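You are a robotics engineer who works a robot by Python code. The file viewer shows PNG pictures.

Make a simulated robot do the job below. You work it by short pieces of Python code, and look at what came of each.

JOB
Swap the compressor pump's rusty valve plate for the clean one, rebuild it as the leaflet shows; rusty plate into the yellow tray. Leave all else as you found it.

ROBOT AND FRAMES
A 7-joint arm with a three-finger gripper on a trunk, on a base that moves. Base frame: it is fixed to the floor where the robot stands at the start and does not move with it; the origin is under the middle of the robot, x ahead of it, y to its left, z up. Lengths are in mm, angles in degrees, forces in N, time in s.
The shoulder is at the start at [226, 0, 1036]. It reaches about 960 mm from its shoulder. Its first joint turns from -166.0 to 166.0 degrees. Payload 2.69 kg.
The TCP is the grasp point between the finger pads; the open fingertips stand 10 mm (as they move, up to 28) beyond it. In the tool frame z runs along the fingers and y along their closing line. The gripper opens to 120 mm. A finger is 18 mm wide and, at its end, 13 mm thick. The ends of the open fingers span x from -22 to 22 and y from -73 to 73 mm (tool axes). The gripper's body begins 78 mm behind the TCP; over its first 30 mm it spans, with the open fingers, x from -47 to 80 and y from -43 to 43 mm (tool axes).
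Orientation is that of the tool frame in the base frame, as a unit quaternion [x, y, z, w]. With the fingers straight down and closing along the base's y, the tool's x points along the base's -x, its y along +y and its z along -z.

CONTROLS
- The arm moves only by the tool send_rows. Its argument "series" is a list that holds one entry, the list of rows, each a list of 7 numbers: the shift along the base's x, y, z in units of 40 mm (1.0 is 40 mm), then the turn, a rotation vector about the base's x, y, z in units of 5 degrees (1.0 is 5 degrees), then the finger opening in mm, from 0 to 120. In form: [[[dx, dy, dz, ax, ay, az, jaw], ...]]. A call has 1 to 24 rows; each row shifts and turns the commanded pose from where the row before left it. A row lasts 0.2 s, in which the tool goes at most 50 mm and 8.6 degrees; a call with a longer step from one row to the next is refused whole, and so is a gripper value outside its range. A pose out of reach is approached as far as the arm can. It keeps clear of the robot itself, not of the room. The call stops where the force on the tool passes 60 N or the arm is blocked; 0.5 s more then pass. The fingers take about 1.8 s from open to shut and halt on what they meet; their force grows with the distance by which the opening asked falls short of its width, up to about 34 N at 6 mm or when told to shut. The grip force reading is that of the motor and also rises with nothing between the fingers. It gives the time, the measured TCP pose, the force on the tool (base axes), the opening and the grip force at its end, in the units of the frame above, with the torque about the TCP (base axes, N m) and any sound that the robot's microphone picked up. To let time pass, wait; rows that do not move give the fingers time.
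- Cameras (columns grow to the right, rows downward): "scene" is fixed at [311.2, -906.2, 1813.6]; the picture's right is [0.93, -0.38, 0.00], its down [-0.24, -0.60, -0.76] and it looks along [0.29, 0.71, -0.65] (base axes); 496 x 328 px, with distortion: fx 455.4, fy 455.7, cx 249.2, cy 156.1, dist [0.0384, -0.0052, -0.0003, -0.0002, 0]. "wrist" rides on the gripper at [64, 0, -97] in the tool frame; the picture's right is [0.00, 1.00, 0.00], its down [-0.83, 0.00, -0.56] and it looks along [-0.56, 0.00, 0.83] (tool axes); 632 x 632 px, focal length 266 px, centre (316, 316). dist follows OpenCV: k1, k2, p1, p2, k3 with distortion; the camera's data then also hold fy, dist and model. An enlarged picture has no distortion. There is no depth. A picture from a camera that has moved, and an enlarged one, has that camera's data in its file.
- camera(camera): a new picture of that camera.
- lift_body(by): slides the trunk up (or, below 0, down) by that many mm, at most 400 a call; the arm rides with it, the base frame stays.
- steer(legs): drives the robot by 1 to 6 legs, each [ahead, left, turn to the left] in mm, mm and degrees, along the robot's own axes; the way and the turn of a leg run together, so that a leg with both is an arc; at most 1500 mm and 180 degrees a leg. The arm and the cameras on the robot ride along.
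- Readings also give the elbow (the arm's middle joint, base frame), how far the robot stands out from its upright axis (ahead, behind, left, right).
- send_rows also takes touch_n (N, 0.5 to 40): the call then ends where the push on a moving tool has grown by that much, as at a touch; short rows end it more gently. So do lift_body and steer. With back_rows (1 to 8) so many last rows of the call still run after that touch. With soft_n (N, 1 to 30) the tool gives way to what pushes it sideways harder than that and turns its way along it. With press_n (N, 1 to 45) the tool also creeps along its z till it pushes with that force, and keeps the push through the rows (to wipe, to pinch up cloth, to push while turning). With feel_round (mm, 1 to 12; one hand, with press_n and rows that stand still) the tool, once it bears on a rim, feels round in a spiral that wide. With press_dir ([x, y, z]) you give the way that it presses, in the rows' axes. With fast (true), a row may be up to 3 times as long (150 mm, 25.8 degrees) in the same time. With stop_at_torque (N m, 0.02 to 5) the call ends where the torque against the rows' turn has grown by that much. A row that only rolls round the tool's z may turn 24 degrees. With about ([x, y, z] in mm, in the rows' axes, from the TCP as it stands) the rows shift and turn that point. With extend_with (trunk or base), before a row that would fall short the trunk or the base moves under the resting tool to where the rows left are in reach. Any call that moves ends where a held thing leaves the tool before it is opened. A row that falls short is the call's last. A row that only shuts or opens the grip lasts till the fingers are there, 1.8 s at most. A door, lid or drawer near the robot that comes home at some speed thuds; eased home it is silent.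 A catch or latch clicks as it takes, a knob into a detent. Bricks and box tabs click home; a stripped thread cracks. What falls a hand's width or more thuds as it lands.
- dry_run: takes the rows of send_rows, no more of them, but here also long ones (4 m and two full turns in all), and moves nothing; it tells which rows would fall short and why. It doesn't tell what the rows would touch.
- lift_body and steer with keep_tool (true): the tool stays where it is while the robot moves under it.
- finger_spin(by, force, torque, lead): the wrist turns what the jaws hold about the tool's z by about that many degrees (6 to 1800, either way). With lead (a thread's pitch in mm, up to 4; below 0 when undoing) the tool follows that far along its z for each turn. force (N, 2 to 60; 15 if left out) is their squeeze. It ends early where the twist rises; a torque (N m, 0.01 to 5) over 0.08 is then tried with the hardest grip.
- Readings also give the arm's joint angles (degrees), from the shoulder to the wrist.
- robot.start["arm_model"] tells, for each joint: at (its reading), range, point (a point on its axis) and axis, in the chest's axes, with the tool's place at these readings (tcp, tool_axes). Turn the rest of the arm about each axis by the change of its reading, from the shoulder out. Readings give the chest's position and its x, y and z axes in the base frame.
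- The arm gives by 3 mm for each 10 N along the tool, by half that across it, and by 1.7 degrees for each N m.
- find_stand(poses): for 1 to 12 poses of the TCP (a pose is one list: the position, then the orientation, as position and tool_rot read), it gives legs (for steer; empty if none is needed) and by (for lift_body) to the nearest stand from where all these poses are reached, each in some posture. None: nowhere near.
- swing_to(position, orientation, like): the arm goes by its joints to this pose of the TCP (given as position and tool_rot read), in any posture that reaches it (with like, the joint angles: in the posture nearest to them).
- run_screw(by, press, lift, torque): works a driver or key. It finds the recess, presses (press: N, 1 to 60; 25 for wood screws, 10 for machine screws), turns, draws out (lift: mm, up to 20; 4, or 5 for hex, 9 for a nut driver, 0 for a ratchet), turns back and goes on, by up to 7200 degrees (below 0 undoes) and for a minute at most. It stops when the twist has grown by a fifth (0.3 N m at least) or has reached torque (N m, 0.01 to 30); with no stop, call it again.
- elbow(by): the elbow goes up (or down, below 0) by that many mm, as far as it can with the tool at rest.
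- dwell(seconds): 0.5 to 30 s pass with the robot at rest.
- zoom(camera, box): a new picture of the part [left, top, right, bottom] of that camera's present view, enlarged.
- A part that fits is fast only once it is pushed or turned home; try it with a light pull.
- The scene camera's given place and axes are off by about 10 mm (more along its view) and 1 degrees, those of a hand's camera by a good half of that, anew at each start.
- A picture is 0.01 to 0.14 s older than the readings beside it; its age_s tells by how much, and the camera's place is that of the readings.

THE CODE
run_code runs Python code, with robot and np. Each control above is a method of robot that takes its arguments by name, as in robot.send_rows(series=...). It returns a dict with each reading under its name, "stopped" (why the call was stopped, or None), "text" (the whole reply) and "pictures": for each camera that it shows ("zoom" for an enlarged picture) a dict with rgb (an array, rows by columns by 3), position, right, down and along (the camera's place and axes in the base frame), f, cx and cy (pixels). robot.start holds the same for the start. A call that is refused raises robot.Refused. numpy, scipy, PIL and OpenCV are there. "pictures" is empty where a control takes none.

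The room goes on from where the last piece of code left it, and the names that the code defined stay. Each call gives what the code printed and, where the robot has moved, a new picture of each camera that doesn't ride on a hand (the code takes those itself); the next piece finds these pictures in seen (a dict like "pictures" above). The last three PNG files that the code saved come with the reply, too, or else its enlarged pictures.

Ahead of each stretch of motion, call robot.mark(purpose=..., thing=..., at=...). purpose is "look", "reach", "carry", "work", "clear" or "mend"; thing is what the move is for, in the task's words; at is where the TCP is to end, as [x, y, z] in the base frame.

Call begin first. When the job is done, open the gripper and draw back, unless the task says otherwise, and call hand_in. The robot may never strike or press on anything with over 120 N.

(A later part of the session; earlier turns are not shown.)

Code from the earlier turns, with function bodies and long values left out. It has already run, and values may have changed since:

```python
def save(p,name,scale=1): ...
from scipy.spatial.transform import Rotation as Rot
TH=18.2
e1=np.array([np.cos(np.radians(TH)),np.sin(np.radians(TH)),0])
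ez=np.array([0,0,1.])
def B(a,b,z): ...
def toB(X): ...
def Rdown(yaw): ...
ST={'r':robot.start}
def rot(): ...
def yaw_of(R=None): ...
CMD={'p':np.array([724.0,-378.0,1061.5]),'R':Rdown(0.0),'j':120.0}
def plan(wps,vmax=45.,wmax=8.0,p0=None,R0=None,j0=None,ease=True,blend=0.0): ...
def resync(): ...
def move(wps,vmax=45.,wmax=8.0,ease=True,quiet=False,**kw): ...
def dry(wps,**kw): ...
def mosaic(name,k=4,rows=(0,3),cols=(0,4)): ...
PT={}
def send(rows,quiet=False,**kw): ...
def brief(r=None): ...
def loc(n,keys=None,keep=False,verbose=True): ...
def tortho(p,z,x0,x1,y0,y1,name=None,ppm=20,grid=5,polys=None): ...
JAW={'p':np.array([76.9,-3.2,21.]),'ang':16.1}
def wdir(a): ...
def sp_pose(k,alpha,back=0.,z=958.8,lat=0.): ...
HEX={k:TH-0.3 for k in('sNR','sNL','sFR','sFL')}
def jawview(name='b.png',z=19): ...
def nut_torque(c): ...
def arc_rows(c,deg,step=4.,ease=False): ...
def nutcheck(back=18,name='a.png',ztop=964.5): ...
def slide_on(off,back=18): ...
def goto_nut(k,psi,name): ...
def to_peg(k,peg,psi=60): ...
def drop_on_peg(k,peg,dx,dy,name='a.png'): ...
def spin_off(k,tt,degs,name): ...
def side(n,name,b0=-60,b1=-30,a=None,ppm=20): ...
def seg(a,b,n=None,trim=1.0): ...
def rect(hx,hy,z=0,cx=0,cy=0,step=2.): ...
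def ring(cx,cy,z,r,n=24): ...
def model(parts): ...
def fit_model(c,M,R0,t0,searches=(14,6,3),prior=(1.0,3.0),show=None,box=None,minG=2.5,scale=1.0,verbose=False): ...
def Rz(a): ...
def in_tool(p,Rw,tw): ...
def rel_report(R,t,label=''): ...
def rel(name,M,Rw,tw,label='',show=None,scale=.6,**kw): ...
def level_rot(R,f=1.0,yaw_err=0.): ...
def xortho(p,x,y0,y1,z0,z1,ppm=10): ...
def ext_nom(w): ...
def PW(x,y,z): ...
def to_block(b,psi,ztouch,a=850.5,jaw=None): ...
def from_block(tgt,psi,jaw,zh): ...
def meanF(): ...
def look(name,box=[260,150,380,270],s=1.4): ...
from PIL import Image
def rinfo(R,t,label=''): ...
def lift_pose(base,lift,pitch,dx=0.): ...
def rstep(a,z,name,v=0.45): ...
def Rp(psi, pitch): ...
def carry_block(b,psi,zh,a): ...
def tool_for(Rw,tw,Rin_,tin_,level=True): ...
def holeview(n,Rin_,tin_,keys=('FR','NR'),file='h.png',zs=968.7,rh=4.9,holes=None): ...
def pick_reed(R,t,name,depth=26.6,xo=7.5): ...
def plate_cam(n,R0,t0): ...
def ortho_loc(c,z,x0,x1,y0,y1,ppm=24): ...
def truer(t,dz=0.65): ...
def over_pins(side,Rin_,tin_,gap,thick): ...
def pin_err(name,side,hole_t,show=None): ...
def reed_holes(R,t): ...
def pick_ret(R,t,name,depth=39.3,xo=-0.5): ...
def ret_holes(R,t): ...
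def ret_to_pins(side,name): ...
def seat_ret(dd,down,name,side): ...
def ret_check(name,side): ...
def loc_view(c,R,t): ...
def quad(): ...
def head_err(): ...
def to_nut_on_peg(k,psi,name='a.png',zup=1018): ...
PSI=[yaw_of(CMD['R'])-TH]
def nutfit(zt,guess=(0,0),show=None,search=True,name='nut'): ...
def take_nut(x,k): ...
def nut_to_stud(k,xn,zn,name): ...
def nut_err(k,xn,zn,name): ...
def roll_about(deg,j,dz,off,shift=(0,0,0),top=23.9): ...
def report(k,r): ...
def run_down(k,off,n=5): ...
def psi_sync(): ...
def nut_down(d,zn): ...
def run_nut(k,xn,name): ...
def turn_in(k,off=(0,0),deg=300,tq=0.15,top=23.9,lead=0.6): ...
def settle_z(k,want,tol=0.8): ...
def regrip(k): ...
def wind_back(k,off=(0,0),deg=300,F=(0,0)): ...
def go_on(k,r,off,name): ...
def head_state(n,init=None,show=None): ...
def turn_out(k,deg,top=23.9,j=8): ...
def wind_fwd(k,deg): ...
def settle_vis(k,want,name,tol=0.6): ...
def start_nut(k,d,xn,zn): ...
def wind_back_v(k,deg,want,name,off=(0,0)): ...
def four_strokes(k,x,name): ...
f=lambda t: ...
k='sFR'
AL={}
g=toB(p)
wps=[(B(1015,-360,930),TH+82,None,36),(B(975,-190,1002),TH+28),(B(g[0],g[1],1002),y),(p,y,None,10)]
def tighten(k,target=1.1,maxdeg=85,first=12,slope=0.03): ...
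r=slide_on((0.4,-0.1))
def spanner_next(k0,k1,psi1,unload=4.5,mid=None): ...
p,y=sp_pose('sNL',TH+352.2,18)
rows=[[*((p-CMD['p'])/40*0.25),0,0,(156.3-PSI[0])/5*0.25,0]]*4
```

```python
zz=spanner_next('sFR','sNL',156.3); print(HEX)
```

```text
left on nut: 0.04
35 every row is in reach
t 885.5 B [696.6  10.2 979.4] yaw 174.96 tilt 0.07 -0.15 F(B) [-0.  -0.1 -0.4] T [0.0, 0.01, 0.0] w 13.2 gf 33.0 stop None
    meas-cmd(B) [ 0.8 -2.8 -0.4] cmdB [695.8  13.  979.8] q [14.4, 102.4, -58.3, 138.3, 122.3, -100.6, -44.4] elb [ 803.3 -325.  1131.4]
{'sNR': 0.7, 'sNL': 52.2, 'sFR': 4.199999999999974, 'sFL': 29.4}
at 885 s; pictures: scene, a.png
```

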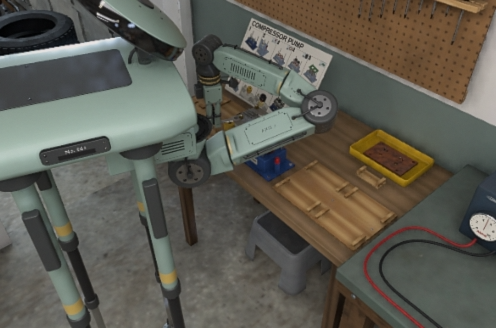

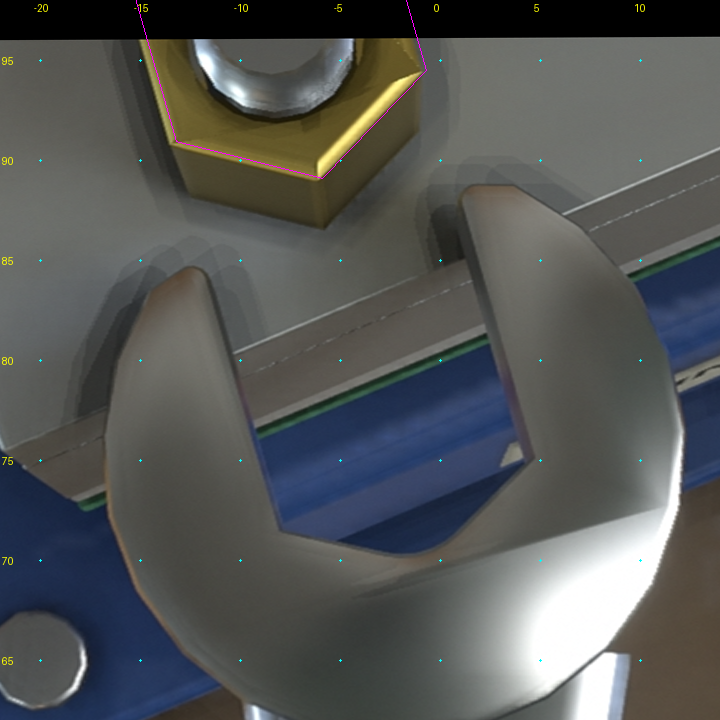

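```python
k='sNL'
r=slide_on((-0.1,-0.45))
if not r['stopped']: print(tighten(k,target=1.05,first=22,slope=0.025))
zz=nutcheck(0)
```

```text
t 886.8 B [713.5   9.9 979.4] yaw 174.50 tilt 0.21 -0.08 F(B) [-0.7 -1.  -0.9] T [-0.04, 0.04, -0.15] w 13.2 gf 33.4 stop None
    meas-cmd(B) [-0.3 -1.2 -0.4] cmdB [713.8  11.  979.8] q [17.4, 105.3, -60.3, 136.1, 122.2, -98.3, -49.5] elb [ 788.6 -334.3 1145.5]
  22.0 deg  0.47 N m F [-1.4 -3.  -0.8] w 13.2 None []
  38.0 deg  0.76 N m F [-7.1 -3.9 -2.8] w 13.2 None []
  48.2 deg  0.86 N m F [-3.7 -3.2 -0.5] w 13.2 None []
  55.3 deg  0.92 N m F [-6.  -1.7  0.6] w 13.2 None []
  60.8 deg  0.97 N m F [-5.  -2.6 -0.4] w 13.2 None []
  64.7 deg  1.12 N m F [-6.8 -0.9 -0.9] w 13.2 None []
(64.6827392743995, np.float64(1.1189795490849044))
at 894 s; pictures: scene, a.png
```

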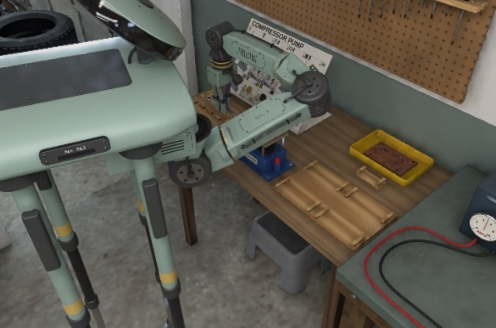

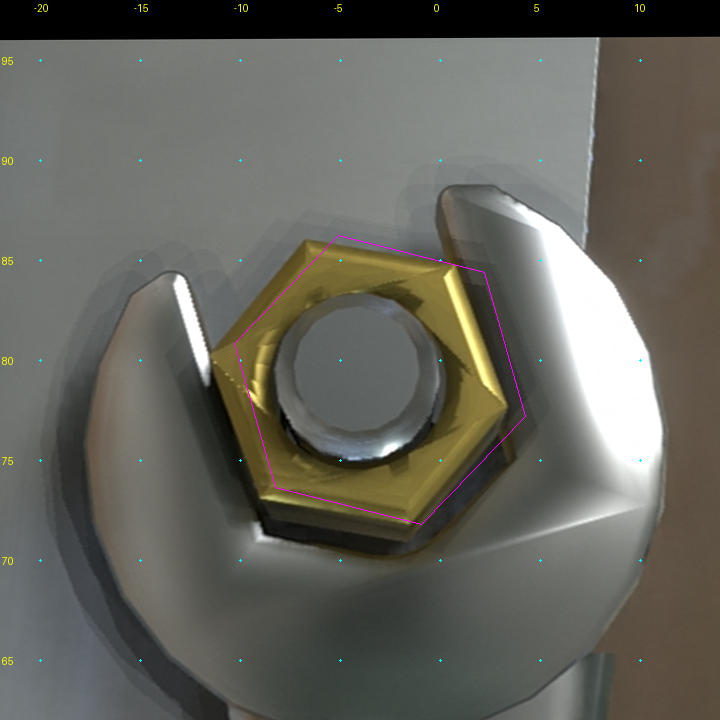

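```python
pp=CMD['p'].copy(); ps=PSI[0]; rows=[]
for psi,back in((224.8,18),(224.8,0),(205,0),(185,0),(165,0),(150,0),(150,17)):
    p,y=sp_pose('sNR',TH+psi+195.9,back); rows.append([*((p-pp)/40),0,0,(psi-ps)/5,0]); pp=p; ps=psi; print(toB(p).round(0),end=' ')
t=robot.dry_run(series=[rows])['text']; print(t)
if 'every row is in reach' in t:
    zz=spanner_next('sNL','sNR',224.8,unload=5.0); print(HEX)
```

```text
[ 724. -200.  980.] [ 732. -184.  980.] [ 716. -163.  980.] [ 708. -136.  980.] [ 709. -109.  980.] [716. -90. 980.] [700. -85. 980.] every row is in reach
left on nut: 0.03
22 every row is in reach
t 900.2 B [ 722.5 -200.4  978.8] yaw -116.66 tilt 0.25 -0.06 F(B) [-0.4  0.6 -1.3] T [-0.02, 0.01, -0.04] w 13.2 gf 33.5 stop None
    meas-cmd(B) [-1.1 -0.4 -1. ] cmdB [ 723.6 -200.   979.8] q [62.7, 95.9, -52.8, 143.4, 124.2, -106.0, -155.7] elb [ 576.3 -510.1 1096. ]
{'sNR': 0.7, 'sNL': 52.517260725600465, 'sFR': 4.199999999999974, 'sFL': 29.4}
at 900 s; pictures: scene, a.png
```

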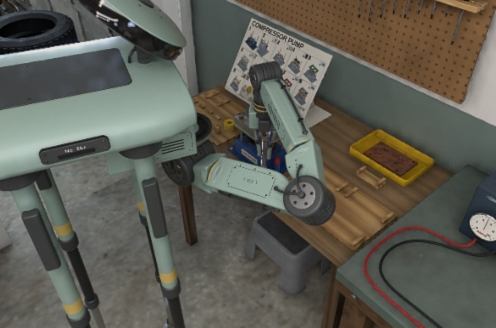

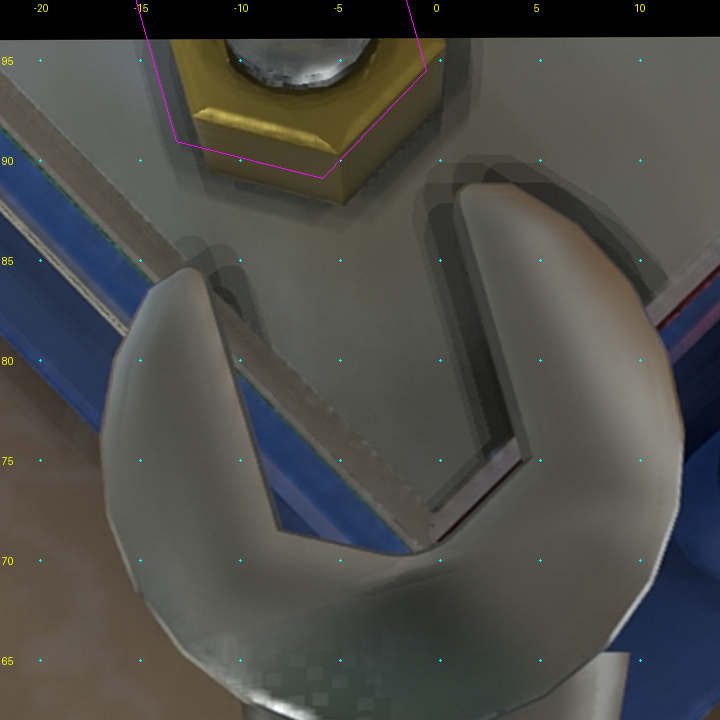

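```python
k='sNR'
r=slide_on((1.1,0.65))
if not r['stopped']: print(tighten(k,target=1.05,maxdeg=78,first=25,slope=0.02))
zz=nutcheck(0)
```

```text
t 901.4 B [ 734.1 -185.9  978.2] yaw -116.66 tilt 0.14 -0.08 F(B) [-0.9 -0.3 -1.9] T [-0.05, 0.03, 0.09] w 13.2 gf 34.2 stop None
    meas-cmd(B) [ 0.4 -1.9 -1.6] cmdB [ 733.7 -184.   979.8] q [59.7, 98.2, -54.3, 142.1, 123.8, -103.9, -154.1] elb [ 594.3 -499.1 1105.5]
  25.0 deg  0.04 N m F [ 0.  -1.6 -0.3] w 13.2 None []
  41.0 deg  0.01 N m F [ 0.1 -1.6 -0.4] w 13.2 None []
  57.0 deg  0.00 N m F [-1.6 -0.2 -0.4] w 13.2 None []
  73.0 deg  0.20 N m F [-3.7 -1.6 -1.9] w 13.2 None []
  78.0 deg  0.09 N m F [-2.5 -3.2  0.2] w 13.2 None []
(78.0, np.float64(0.0910464618426268))
at 908 s; pictures: scene, a.png
```

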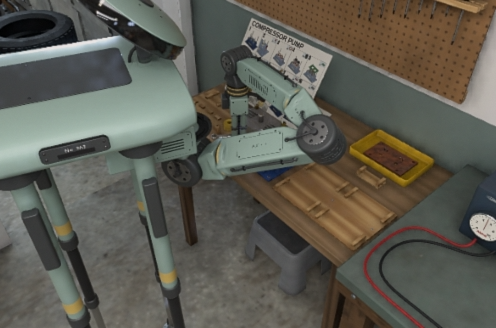

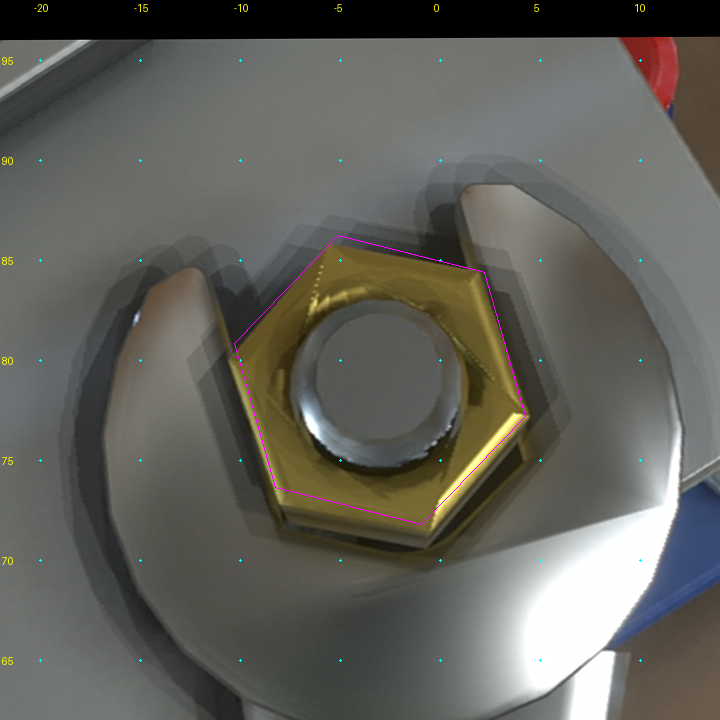

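```python
def reseat(k,unload=2.0):
    c=CMD['p']+CMD['R'].apply(JAW['p'])
    robot.mark(purpose='work',thing='nut (reset the spanner one flat back)',at=(c+Rot.from_euler('z',60+unload,degrees=True).apply(CMD['p']-c)).tolist())
    send(arc_rows(c,unload,2.5),quiet=True); AL[k]+=unload; PSI[0]+=unload; print('left on nut: %.2f'%nut_torque(c))
    r=move([(CMD['p']-18*wdir(AL[k]),None,None,7)],ease=False,quiet=True)
    if np.linalg.norm(r['wrist_force'])>5: brief(); return None
    send(arc_rows(c,60,7.5)); AL[k]+=60; PSI[0]+=60; return nutcheck(18)
zz=reseat('sNR',2.0)
```

```text
left on nut: 0.06
t 910.7 B [ 692.2 -115.   979.6] yaw -173.58 tilt -0.44 0.12 F(B) [ 1.1 -0.5  0.7] T [-0.02, 0.05, 0.0] w 13.2 gf 33.8 stop None
    ['out of reach, approached as far as the arm can: row 3 (row 3: joint 4 at its end (1 is at the shoulder); short by 7.0 mm and 4.0 degrees)']
    meas-cmd(B) [-14.8  64.6  -0.2] cmdB [ 707.  -179.6  979.8] q [45.9, 100.8, -50.5, 146.7, 129.9, -100.7, -77.7] elb [ 670.5 -461.7 1123.8]
at 911 s; pictures: scene, a.png
```

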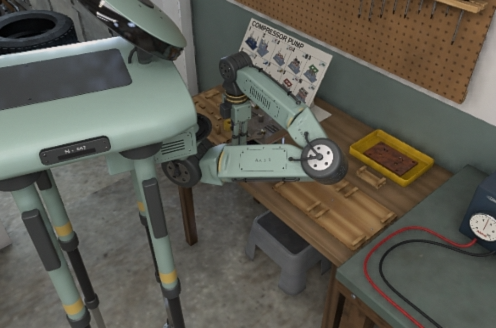

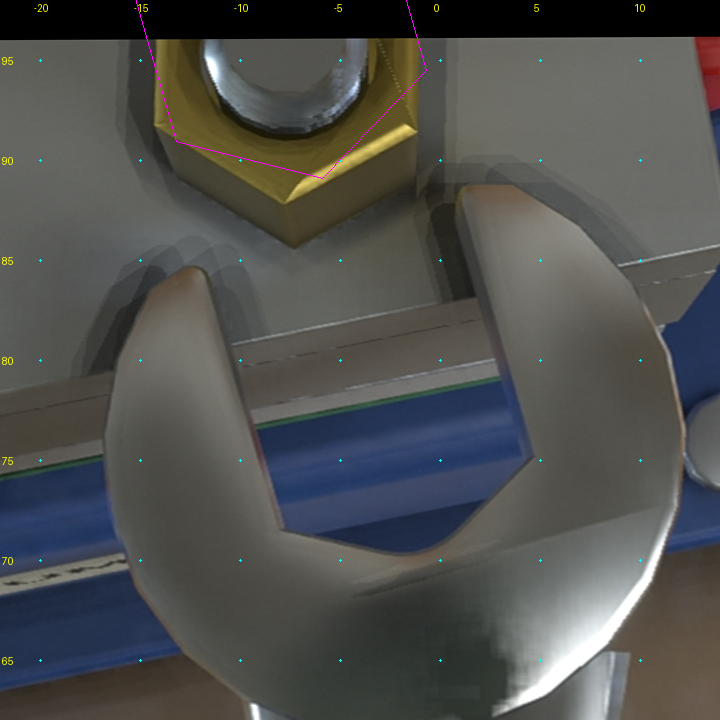

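```python
print(robot.dry_run(series=[[[0,0,0,0,0,0,0]]])['text'])
resync(); CMD['R']=Rdown(yaw_of(rot())) if False else rot(); PSI[0]=168.2
for dx in(-0.5,-1.5,-3,-6): print(dx,robot.dry_run(series=[[[*(dx*e1/40),0,0,0,0]]])['text'])
AL['sNR']=TH+211.6+195.9; p,y=sp_pose('sNR',AL['sNR'],18); p=p+[0,0,0]
pm,ym=sp_pose('sNR',TH+188+195.9,9); pm[2]=999; p0=CMD['p']+12*ez+1.0*e1; pe=p.copy(); pe[2]=994
wps=[(p0,TH+169,None,8),(pm,ym),(pe,y),(p,y,None,9)]; print([toB(w[0]).round(0).tolist() for w in wps]); dry(wps)
```

```text
every row is in reach
-0.5 every row is in reach
-1.5 every row is in reach
-3 every row is in reach
-6 would fall short: row 1 (row 1: joint 4 at its end (1 is at the shoulder); short by 4.0 mm and 0.0 degrees; the last pose is in reach with the trunk moved by -50.0 mm; with extend_with the robot looks for a place from which the rows are in reach)
[[693.0, -115.0, 992.0], [700.0, -144.0, 999.0], [708.0, -184.0, 994.0], [708.0, -184.0, 980.0]]
10 every row is in reach
at 911 s; pictures: scene
```

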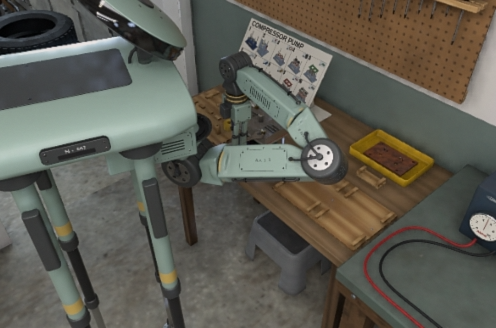

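```python
move(wps); PSI[0]=211.6; zz=nutcheck(18)
```

```text
t 913.2 B [ 709.8 -182.1  980.3] yaw -130.56 tilt 0.01 -0.11 F(B) [-0.4 -0.4 -1.5] T [-0.01, 0.04, -0.03] w 13.2 gf 33.5 stop None
    meas-cmd(B) [1.4 1.6 0.5] cmdB [ 708.5 -183.7  979.8] q [64.8, 102.8, -51.9, 145.1, 128.8, -99.4, -141.5] elb [ 559.5 -500.7 1133.7]
at 913 s; pictures: scene, a.png
```

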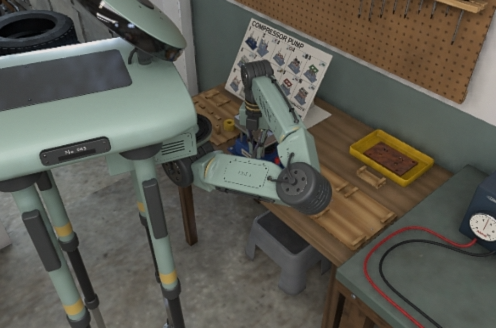

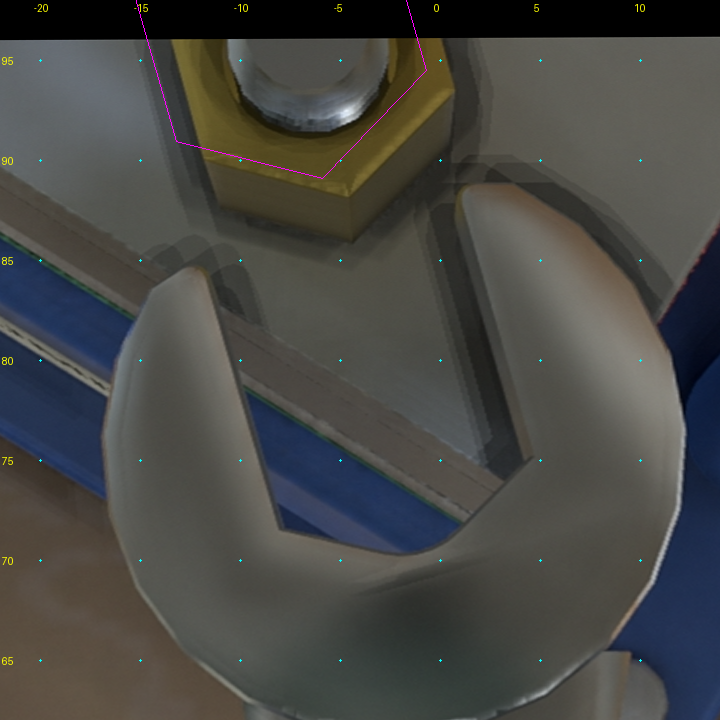

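```python
k='sNR'
r=slide_on((-1.0,1.0))
if not r['stopped']: print(tighten(k,target=1.05,maxdeg=52,first=24,slope=0.02))
zz=nutcheck(0)
```

```text
t 914.5 B [ 721.3 -170.5  979.6] yaw -130.71 tilt 0.01 -0.11 F(B) [-0.1 -1.2 -0.9] T [-0.06, 0.02, 0.02] w 13.2 gf 33.4 stop None
    meas-cmd(B) [ 1.   1.3 -0.2] cmdB [ 720.3 -171.8  979.8] q [61.5, 104.2, -53.9, 143.5, 127.6, -98.2, -140.0] elb [ 582.9 -495.  1144.5]
  24.0 deg  1.66 N m F [ 1.1 -4.9 -1.1] w 19.3 stopped in row 8: the force on the tool passed its limit at 62 N (the readings are from after the stop); the commanded pose is now the measured one []
(24, np.float64(1.6609625735469435))
at 917 s; hardest force stop 62 N; pictures: scene, a.png
```

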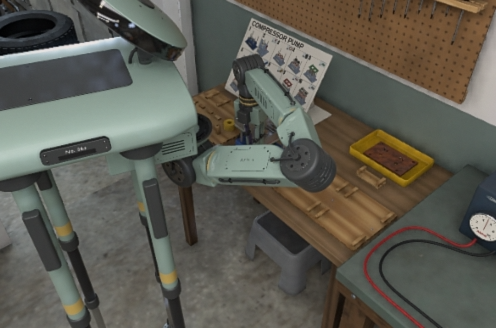

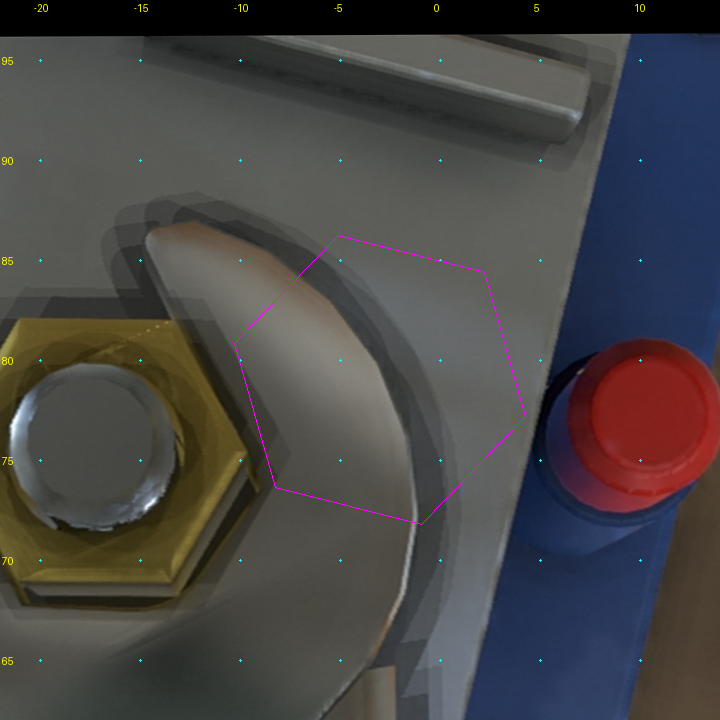

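```python
print(ST['r']['text']); brief()
m=mosaic('m188'); tt=loc('m188'); Image.fromarray(m['rgb']).resize((1264,948),Image.LANCZOS).save('a.png')
HS=head_state('m188',None,None)
tortho(m,18,-40,100,-40,30,'b.png',8,10)
z=robot.zoom(camera='scene',box=[225,105,290,165])['pictures']['zoom']; save(z,'c.png',2)
```

```text
time_s: 917.1
position: [731.1, 73.2, 980.4]
tool_rot: [0.962, 0.272, 0.012, 0.028]
wrist_force: [2.6, -4.3, -1.1]
torque: [-0.2, 0.03, 1.29]
grip_width: 19.3
grip_force: 34.0
joint angles: [60.0, 109.0, -53.7, 144.9, 128.1, -96.0, -119.4]
elbow: [708.9, -276.1, 1170.4]
joints allow a turn about the tool's z of: [40.0, -70.0]
trunk travel left (down, up): [-612.0, 1.0]
robot x, y, heading: [293.4, -1.2, 0.3]
stands out: [515.0, 306.0, 306.0, 340.0]
chest position: [418.5, -0.8, 1034.5]
chest axes: [[1.0, -0.0008, -0.0005], [0.0008, 1.0, 0.0004], [0.0005, -0.0004, 1.0]]
stops so far: 1, the hardest at 62 N
stopped in row 8: the force on the tool passed its limit at 62 N (the readings are from after the stop); the commanded pose is now the measured one
t 917.1 B [ 717.4 -158.8  980.4] yaw -148.44 tilt 1.24 -3.26 F(B) [ 1.1 -4.9 -1.1] T [-0.2, 0.03, 1.29] w 19.3 gf 34.0 stop stopped in row 8: the force on the tool passed its limit at 62 N (the readings are from after the stop); the commanded pose is now the measured one
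    ['stops so far: 1, the hardest at 62 N']
no landmarks
m188 c [824.57, -72.99, 951.65] psi -0.54 pitch(up at rear) -0.74 roll 5.40
   head top at studs {'NL': 957.2, 'NR': 947.02, 'FL': 957.26, 'FR': 945.12}
at 917 s; pictures: a.png, b.png, c.png
```

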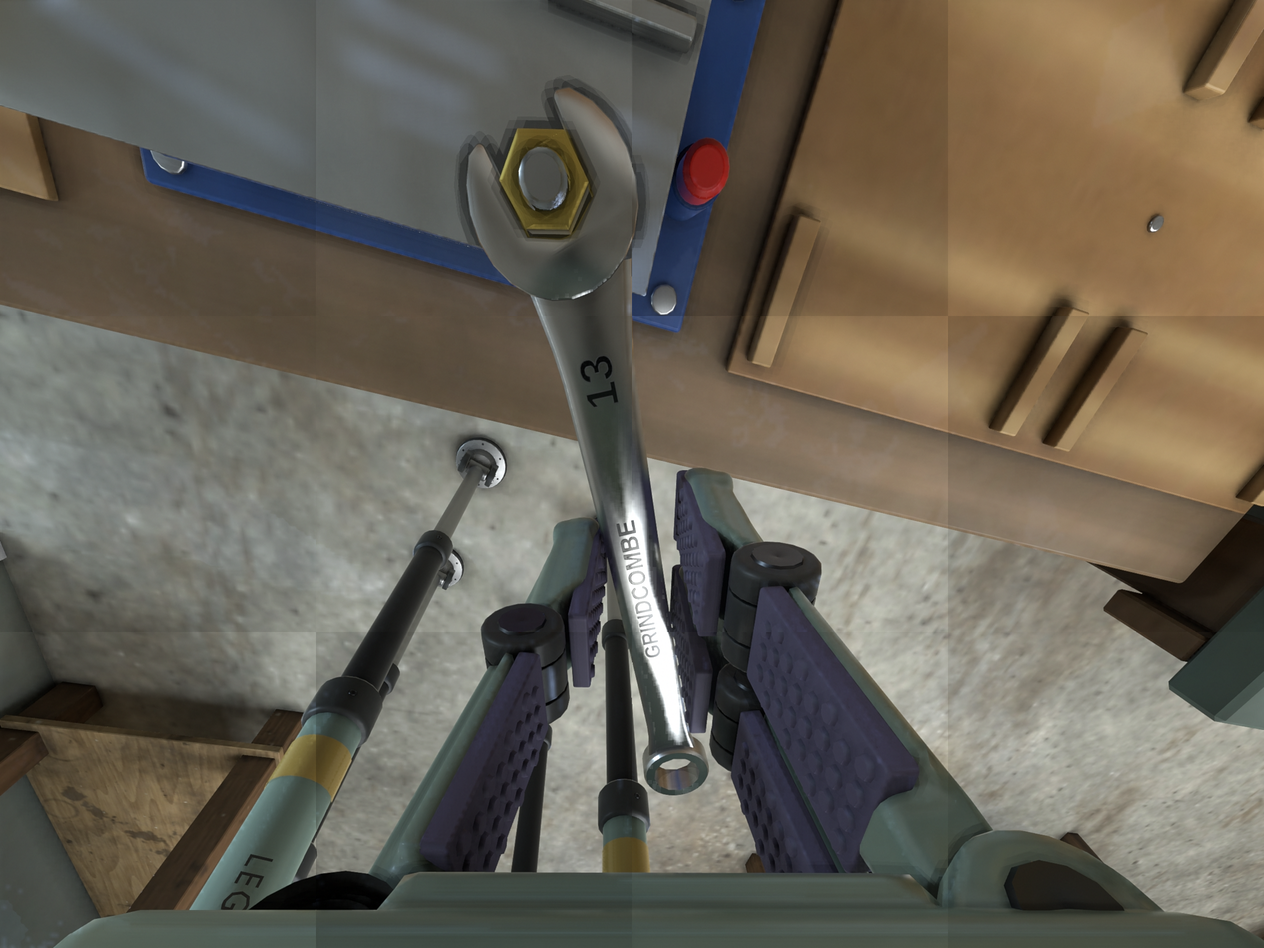

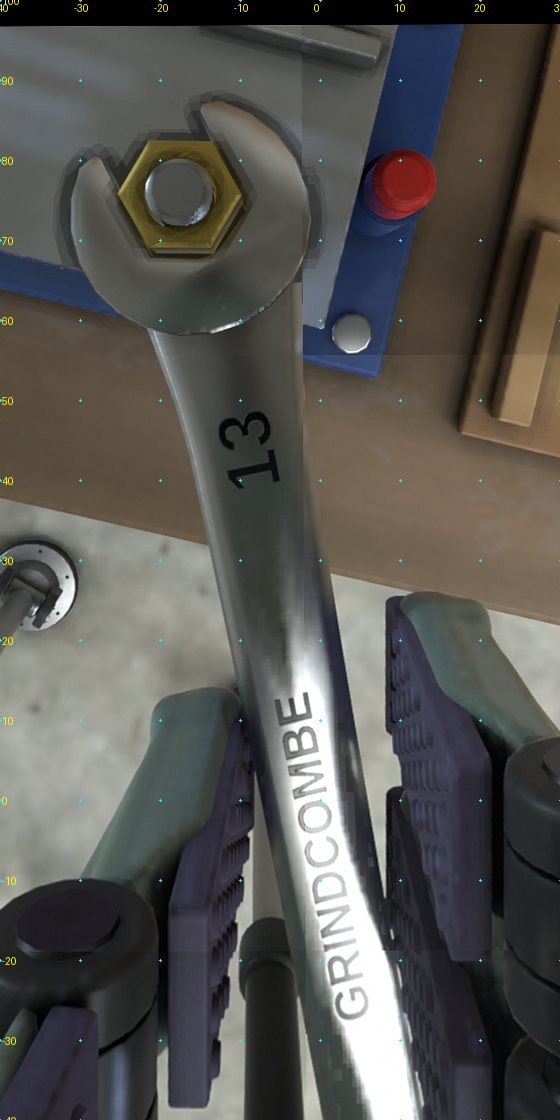

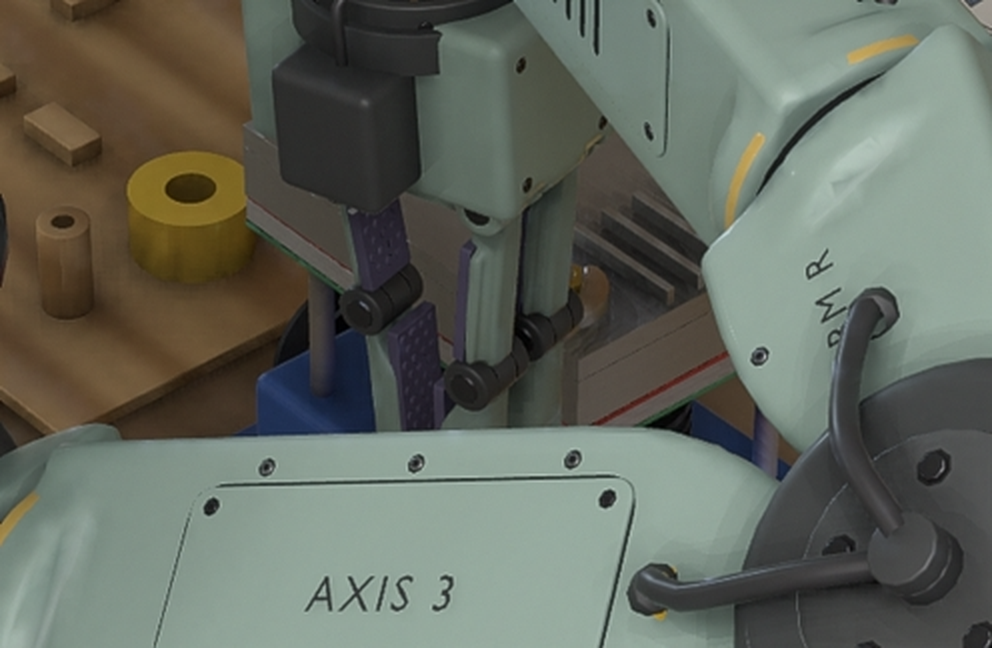

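```python
k='sNR'; resync()
robot.mark(purpose='mend',thing='spanner (realign the hand with it)',at=B(716,-160.2,979.8).tolist())
cN=PT[k].copy()
r=move([(B(716.7,-159.6,980.0),TH+200.5,None,1.0)],wmax=3,ease=False,touch_n=20); print('nut torque %.2f'%nut_torque(cN))
r=move([(B(716.2,-160.0,979.8),TH+206.5,None,1.0)],wmax=3,ease=False,touch_n=20); print('nut torque %.2f'%nut_torque(cN))
m=mosaic('m189'); tortho(m,18,-40,100,-40,30,'b.png',8,10); zz=nutcheck(0)
```

```text
t 918.0 B [ 717.  -160.3  978.5] yaw -143.17 tilt -0.12 0.34 F(B) [ 0.6  0.1 -1.2] T [-0.15, 0.04, 0.91] w 15.9 gf 33.7 stop None
    ['stops so far: 1, the hardest at 62 N']
    meas-cmd(B) [ 0.3 -0.7 -1.5] cmdB [ 716.7 -159.6  980. ] q [60.0, 104.5, -53.6, 144.2, 128.3, -97.4, -125.4] elb [ 591.1 -493.5 1147.4]
nut torque 0.92
t 919.1 B [ 716.5 -160.2  978.6] yaw -138.78 tilt -0.12 0.11 F(B) [ 0.6 -0.1 -3.7] T [-0.02, 0.1, 0.47] w 13.6 gf 33.3 stop None
    ['stops so far: 1, the hardest at 62 N']
    meas-cmd(B) [ 0.3 -0.2 -1.2] cmdB [ 716.2 -160.   979.8] q [59.2, 103.5, -53.2, 144.1, 128.3, -98.6, -128.9] elb [ 594.6 -494.5 1137.6]
nut torque 0.50
at 919 s; pictures: scene, b.png, a.png
```

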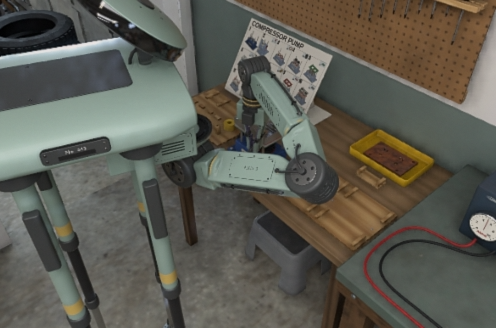

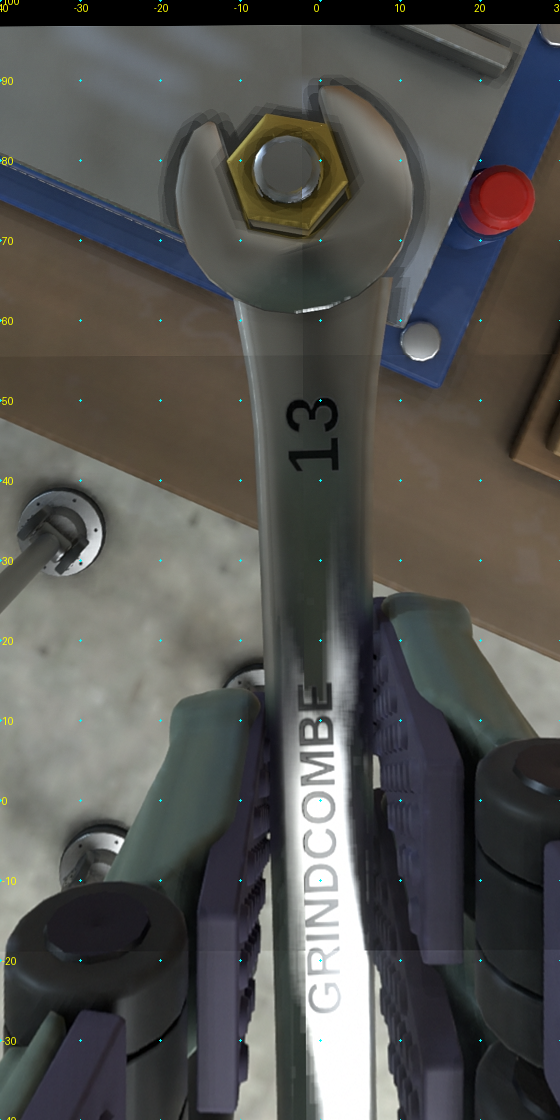

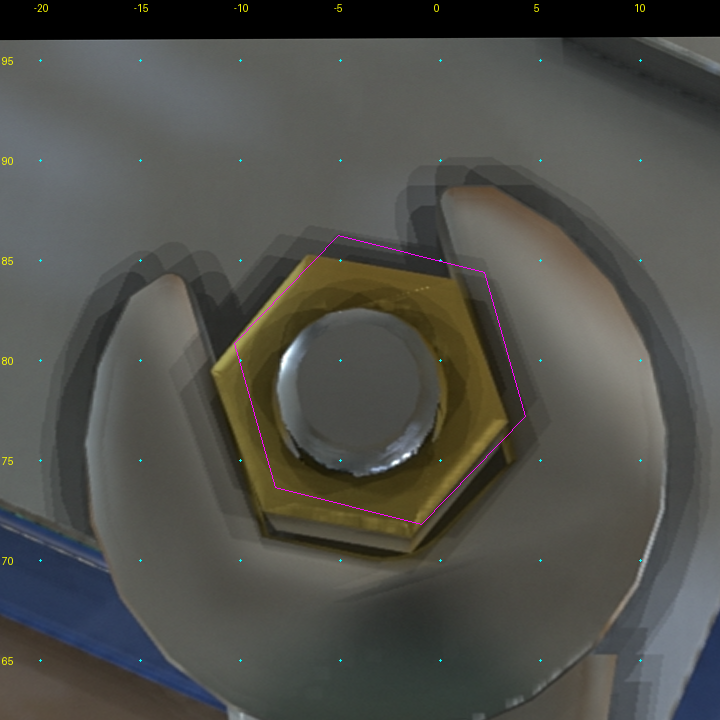

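```python
brief()
w=robot.camera(camera='wrist')['pictures']['wrist']
from PIL import Image
Image.fromarray(w['rgb']).resize((1000,1000),Image.LANCZOS).save('w.png')
s=robot.camera(camera='scene')['pictures']['scene']
Image.fromarray(s['rgb']).resize((1240,820),Image.LANCZOS).save('s.png')
zz=robot.zoom(camera='wrist',box=[200,0,430,200])['pictures']['zoom']
Image.fromarray(zz['rgb']).save('z.png')
```

```text
t 919.1 B [ 716.5 -160.2  978.6] yaw -138.78 tilt -0.12 0.11 F(B) [ 0.6 -0.1 -3.7] T [-0.02, 0.1, 0.47] w 13.6 gf 33.3 stop None
    ['stops so far: 1, the hardest at 62 N']
at 919 s; pictures: w.png, s.png, z.png
```

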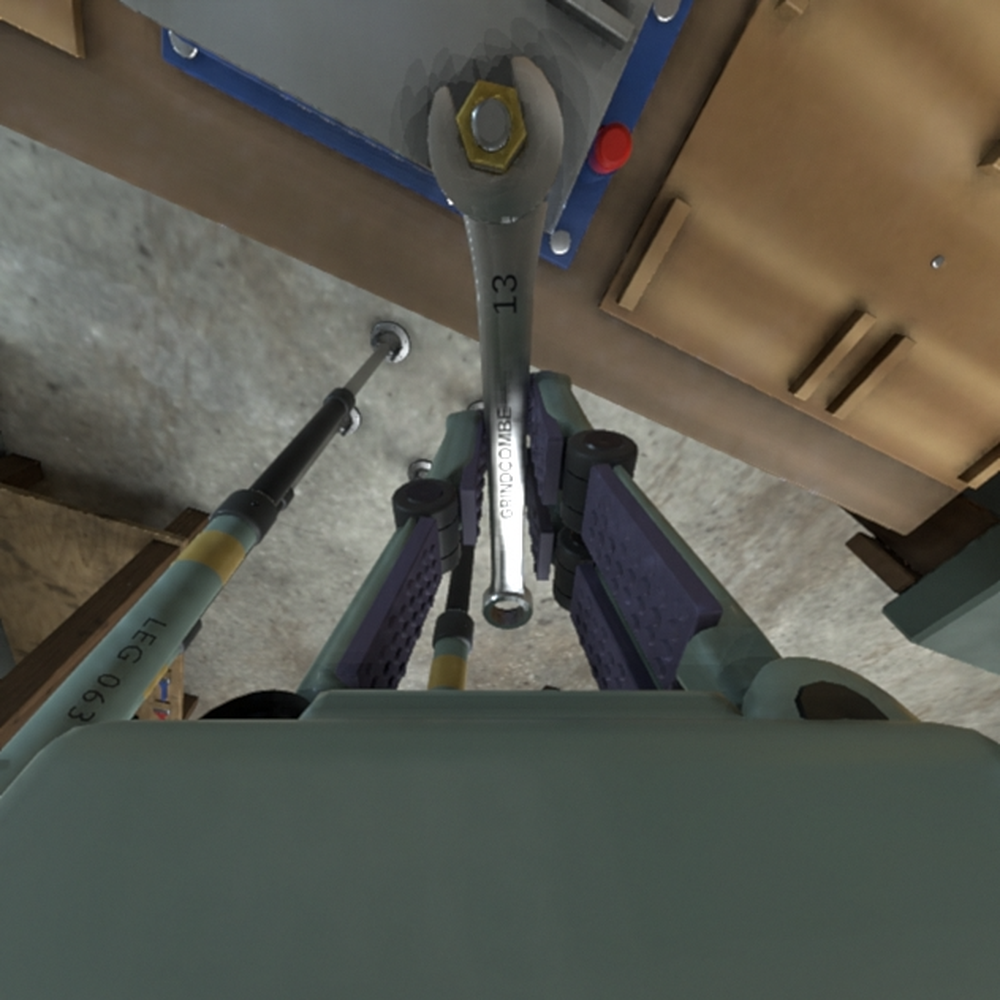

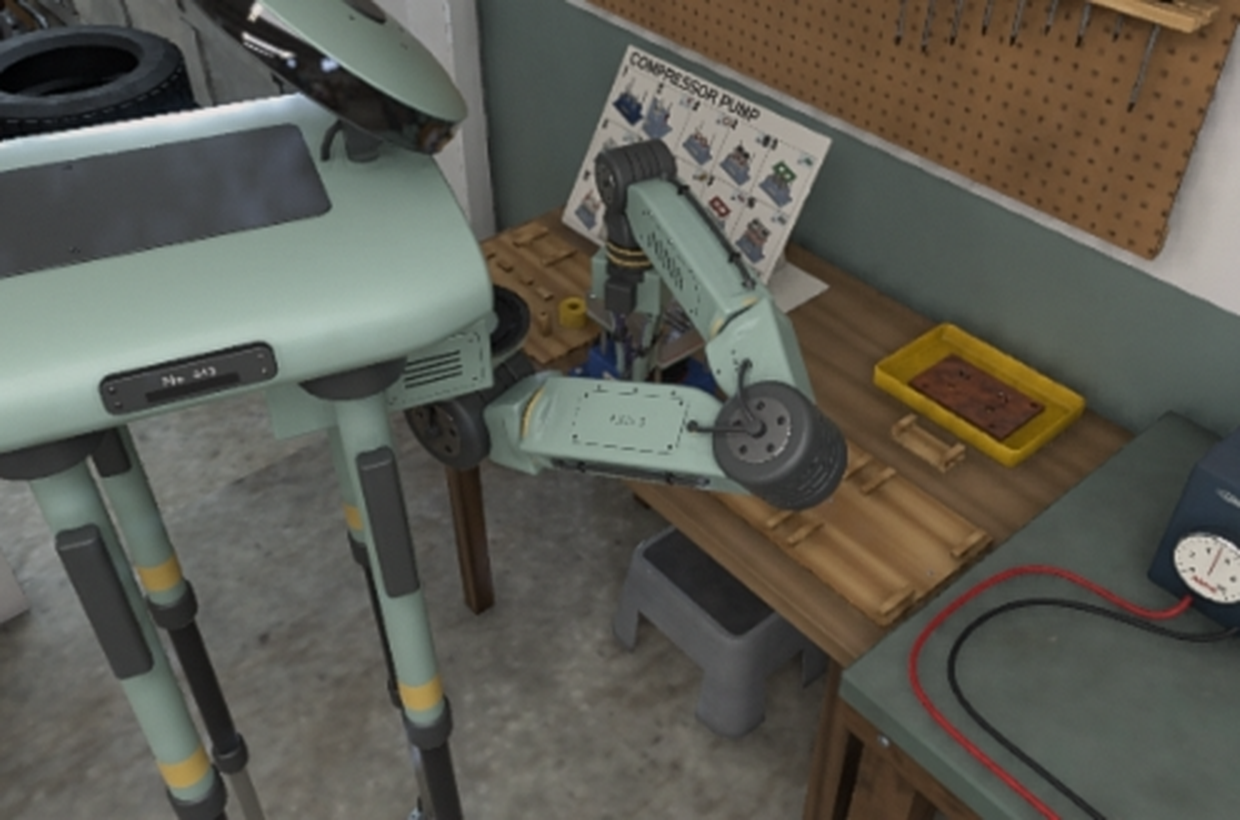

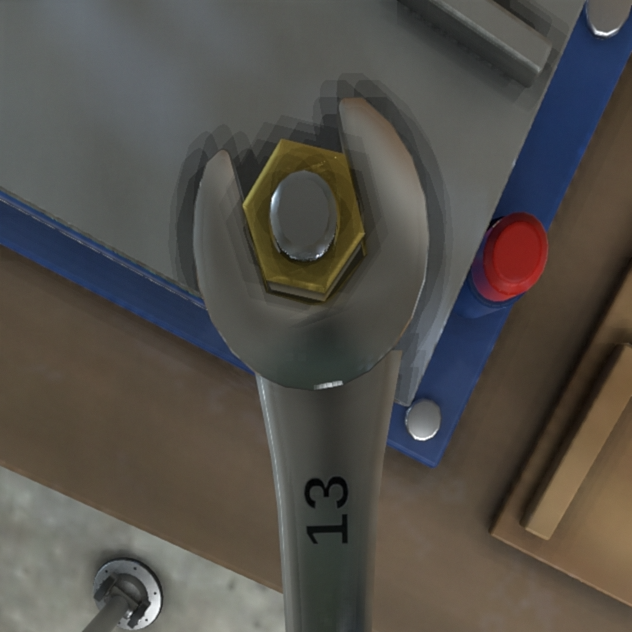

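```python
import os
print(sorted(os.listdir('pics'))[:20], len(os.listdir('pics')))
for nm_ in ['z1','z2','z3','za','zb','zd','ze','zf']:
    o_=globals()[nm_]
    print(nm_, type(o_), (o_['rgb'].shape, o_.get('f')) if isinstance(o_,dict) and 'rgb' in o_ else None)
ims_=[globals()[n_]['rgb'] for n_ in ['z1','za','zb','zd','ze','zf'] if isinstance(globals()[n_],dict)]
W_=Image.new('RGB',(1500,1000))
for i_,im_ in enumerate(ims_):
    I_=Image.fromarray(im_); I_.thumbnail((500,500)); W_.paste(I_,((i_%3)*500,(i_//3)*500))
W_.save('a.png')
```

```text
['000_scene.json', '000_scene.png', '000_wrist.json', '000_wrist.png', '001_scene.json', '001_scene.png', '002_zoom.json', '002_zoom.png', '003_zoom.json', '003_zoom.png', '004_zoom.json', '004_zoom.png', '005_zoom.json', '005_zoom.png', '006_zoom.json', '006_zoom.png', '007_zoom.json', '007_zoom.png', '008_zoom.json', '008_zoom.png'] 5680
z1 <class 'dict'> ((324, 496, 3), 1142.3)
z2 <class 'dict'> ((324, 496, 3), 1478.7)
z3 <class 'dict'> ((324, 496, 3), 1056.7)
za <class 'dict'> ((324, 496, 3), 1847.5)
zb <class 'dict'> ((324, 496, 3), 2465.1)
zd <class 'dict'> ((324, 496, 3), 2693.0)
ze <class 'dict'> ((324, 496, 3), 2115.9)
zf <class 'dict'> ((324, 496, 3), 2957.3)
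at 919 s; pictures: a.png
```

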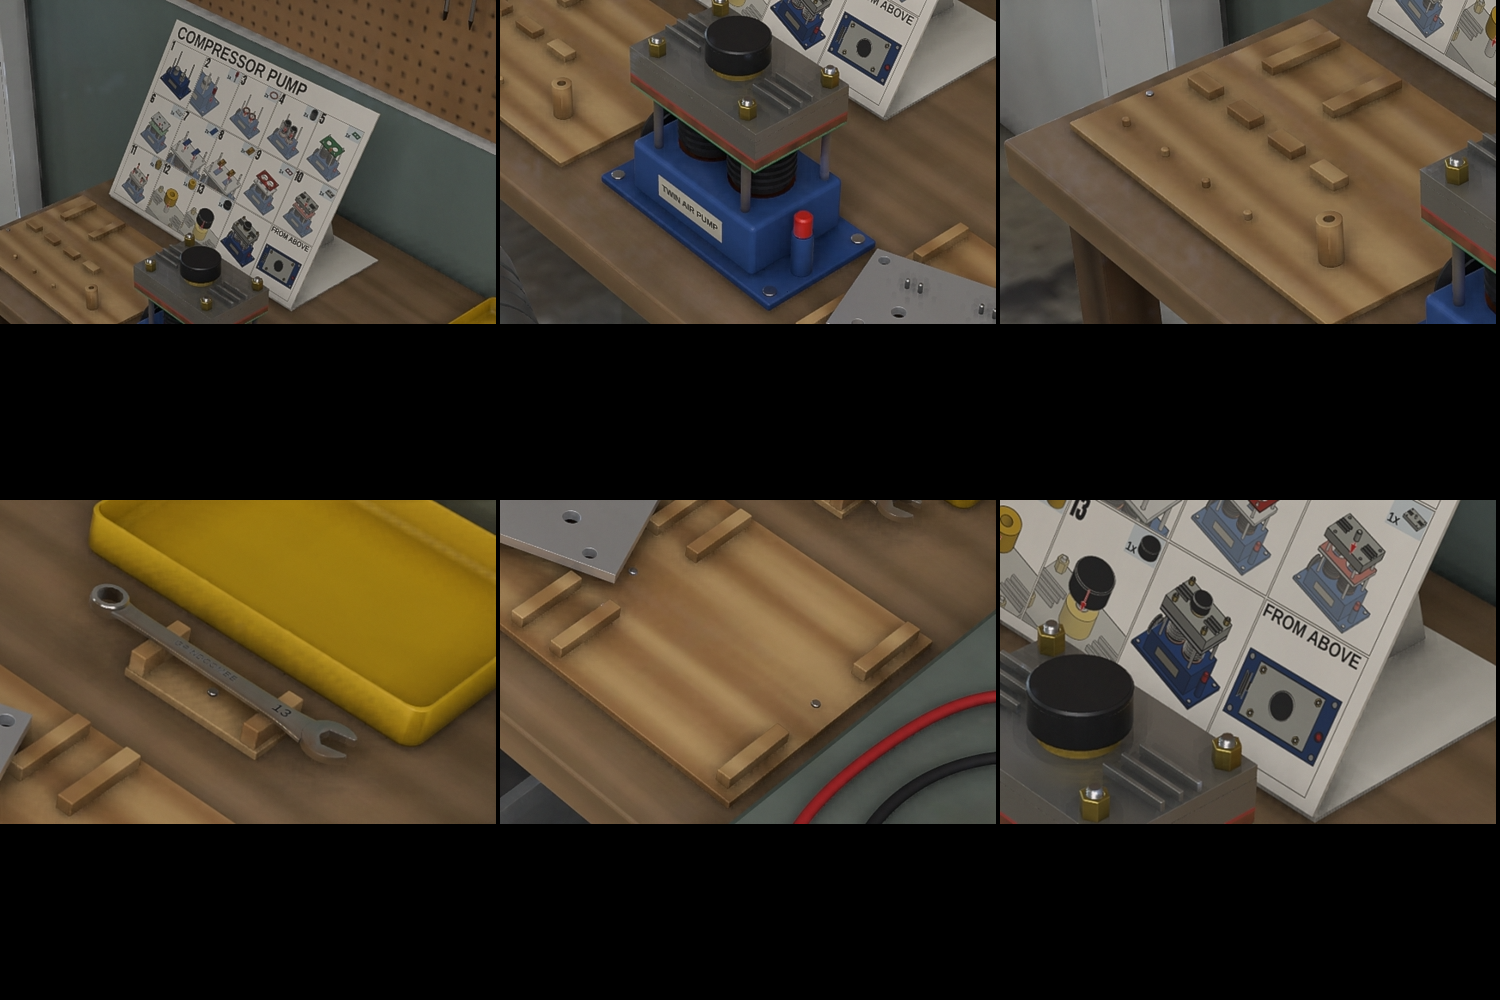

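```python
print(JAW)
PSI[0]=206.5; psi_sync(); AL['sNR']=TH+PSI[0]+195.9-0.7; print(PSI,AL)
c=CMD['p']+CMD['R'].apply([78.4,-4.0,21])
robot.mark(purpose='clear',thing='nut (spanner off)',at=(CMD['p']-17*wdir(AL['sNR'])).tolist())
send(arc_rows(c,2.0,2.0)); AL['sNR']+=2; PSI[0]+=2; print('left on nut: %.2f'%nut_torque(c))
```

```text
{'p': array([79., -3., 21.]), 'ang': 15.9}
[np.float64(206.5)] {'sFR': 142.39999999999998, 'sNL': 310.71726072560045, 'sNR': np.float64(419.90000000000003)}
t 919.8 B [ 718.  -162.7  980. ] yaw -137.29 tilt -0.24 0.22 F(B) [-2.1  1.7  0.7] T [0.02, 0.03, 0.21] w 13.6 gf 34.0 stop None
    ['stops so far: 1, the hardest at 62 N']
    meas-cmd(B) [ 0.4 -0.3  0.2] cmdB [ 717.6 -162.4  979.8] q [59.3, 103.1, -53.0, 143.8, 128.3, -99.2, -130.5] elb [ 595.3 -493.9 1135.4]
left on nut: 0.01
at 920 s; pictures: scene
```

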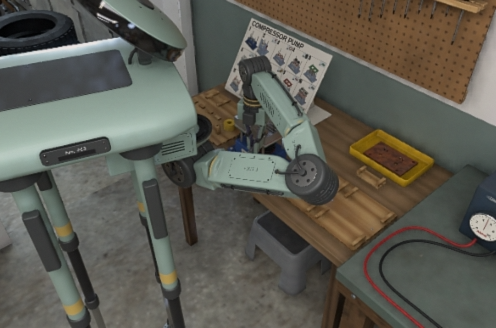

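```python
print(yaw_of(CMD['R']),yaw_of(rot()))
mosaic('m190'); 
try: print(loc('m190'))
except Exception as e: print('loc fail',e)
zz=nutcheck(0); jawview('b.png')
```

```text
-133.3 -137.29158233500797
no landmarks
None
at 920 s; pictures: a.png, b.png
```

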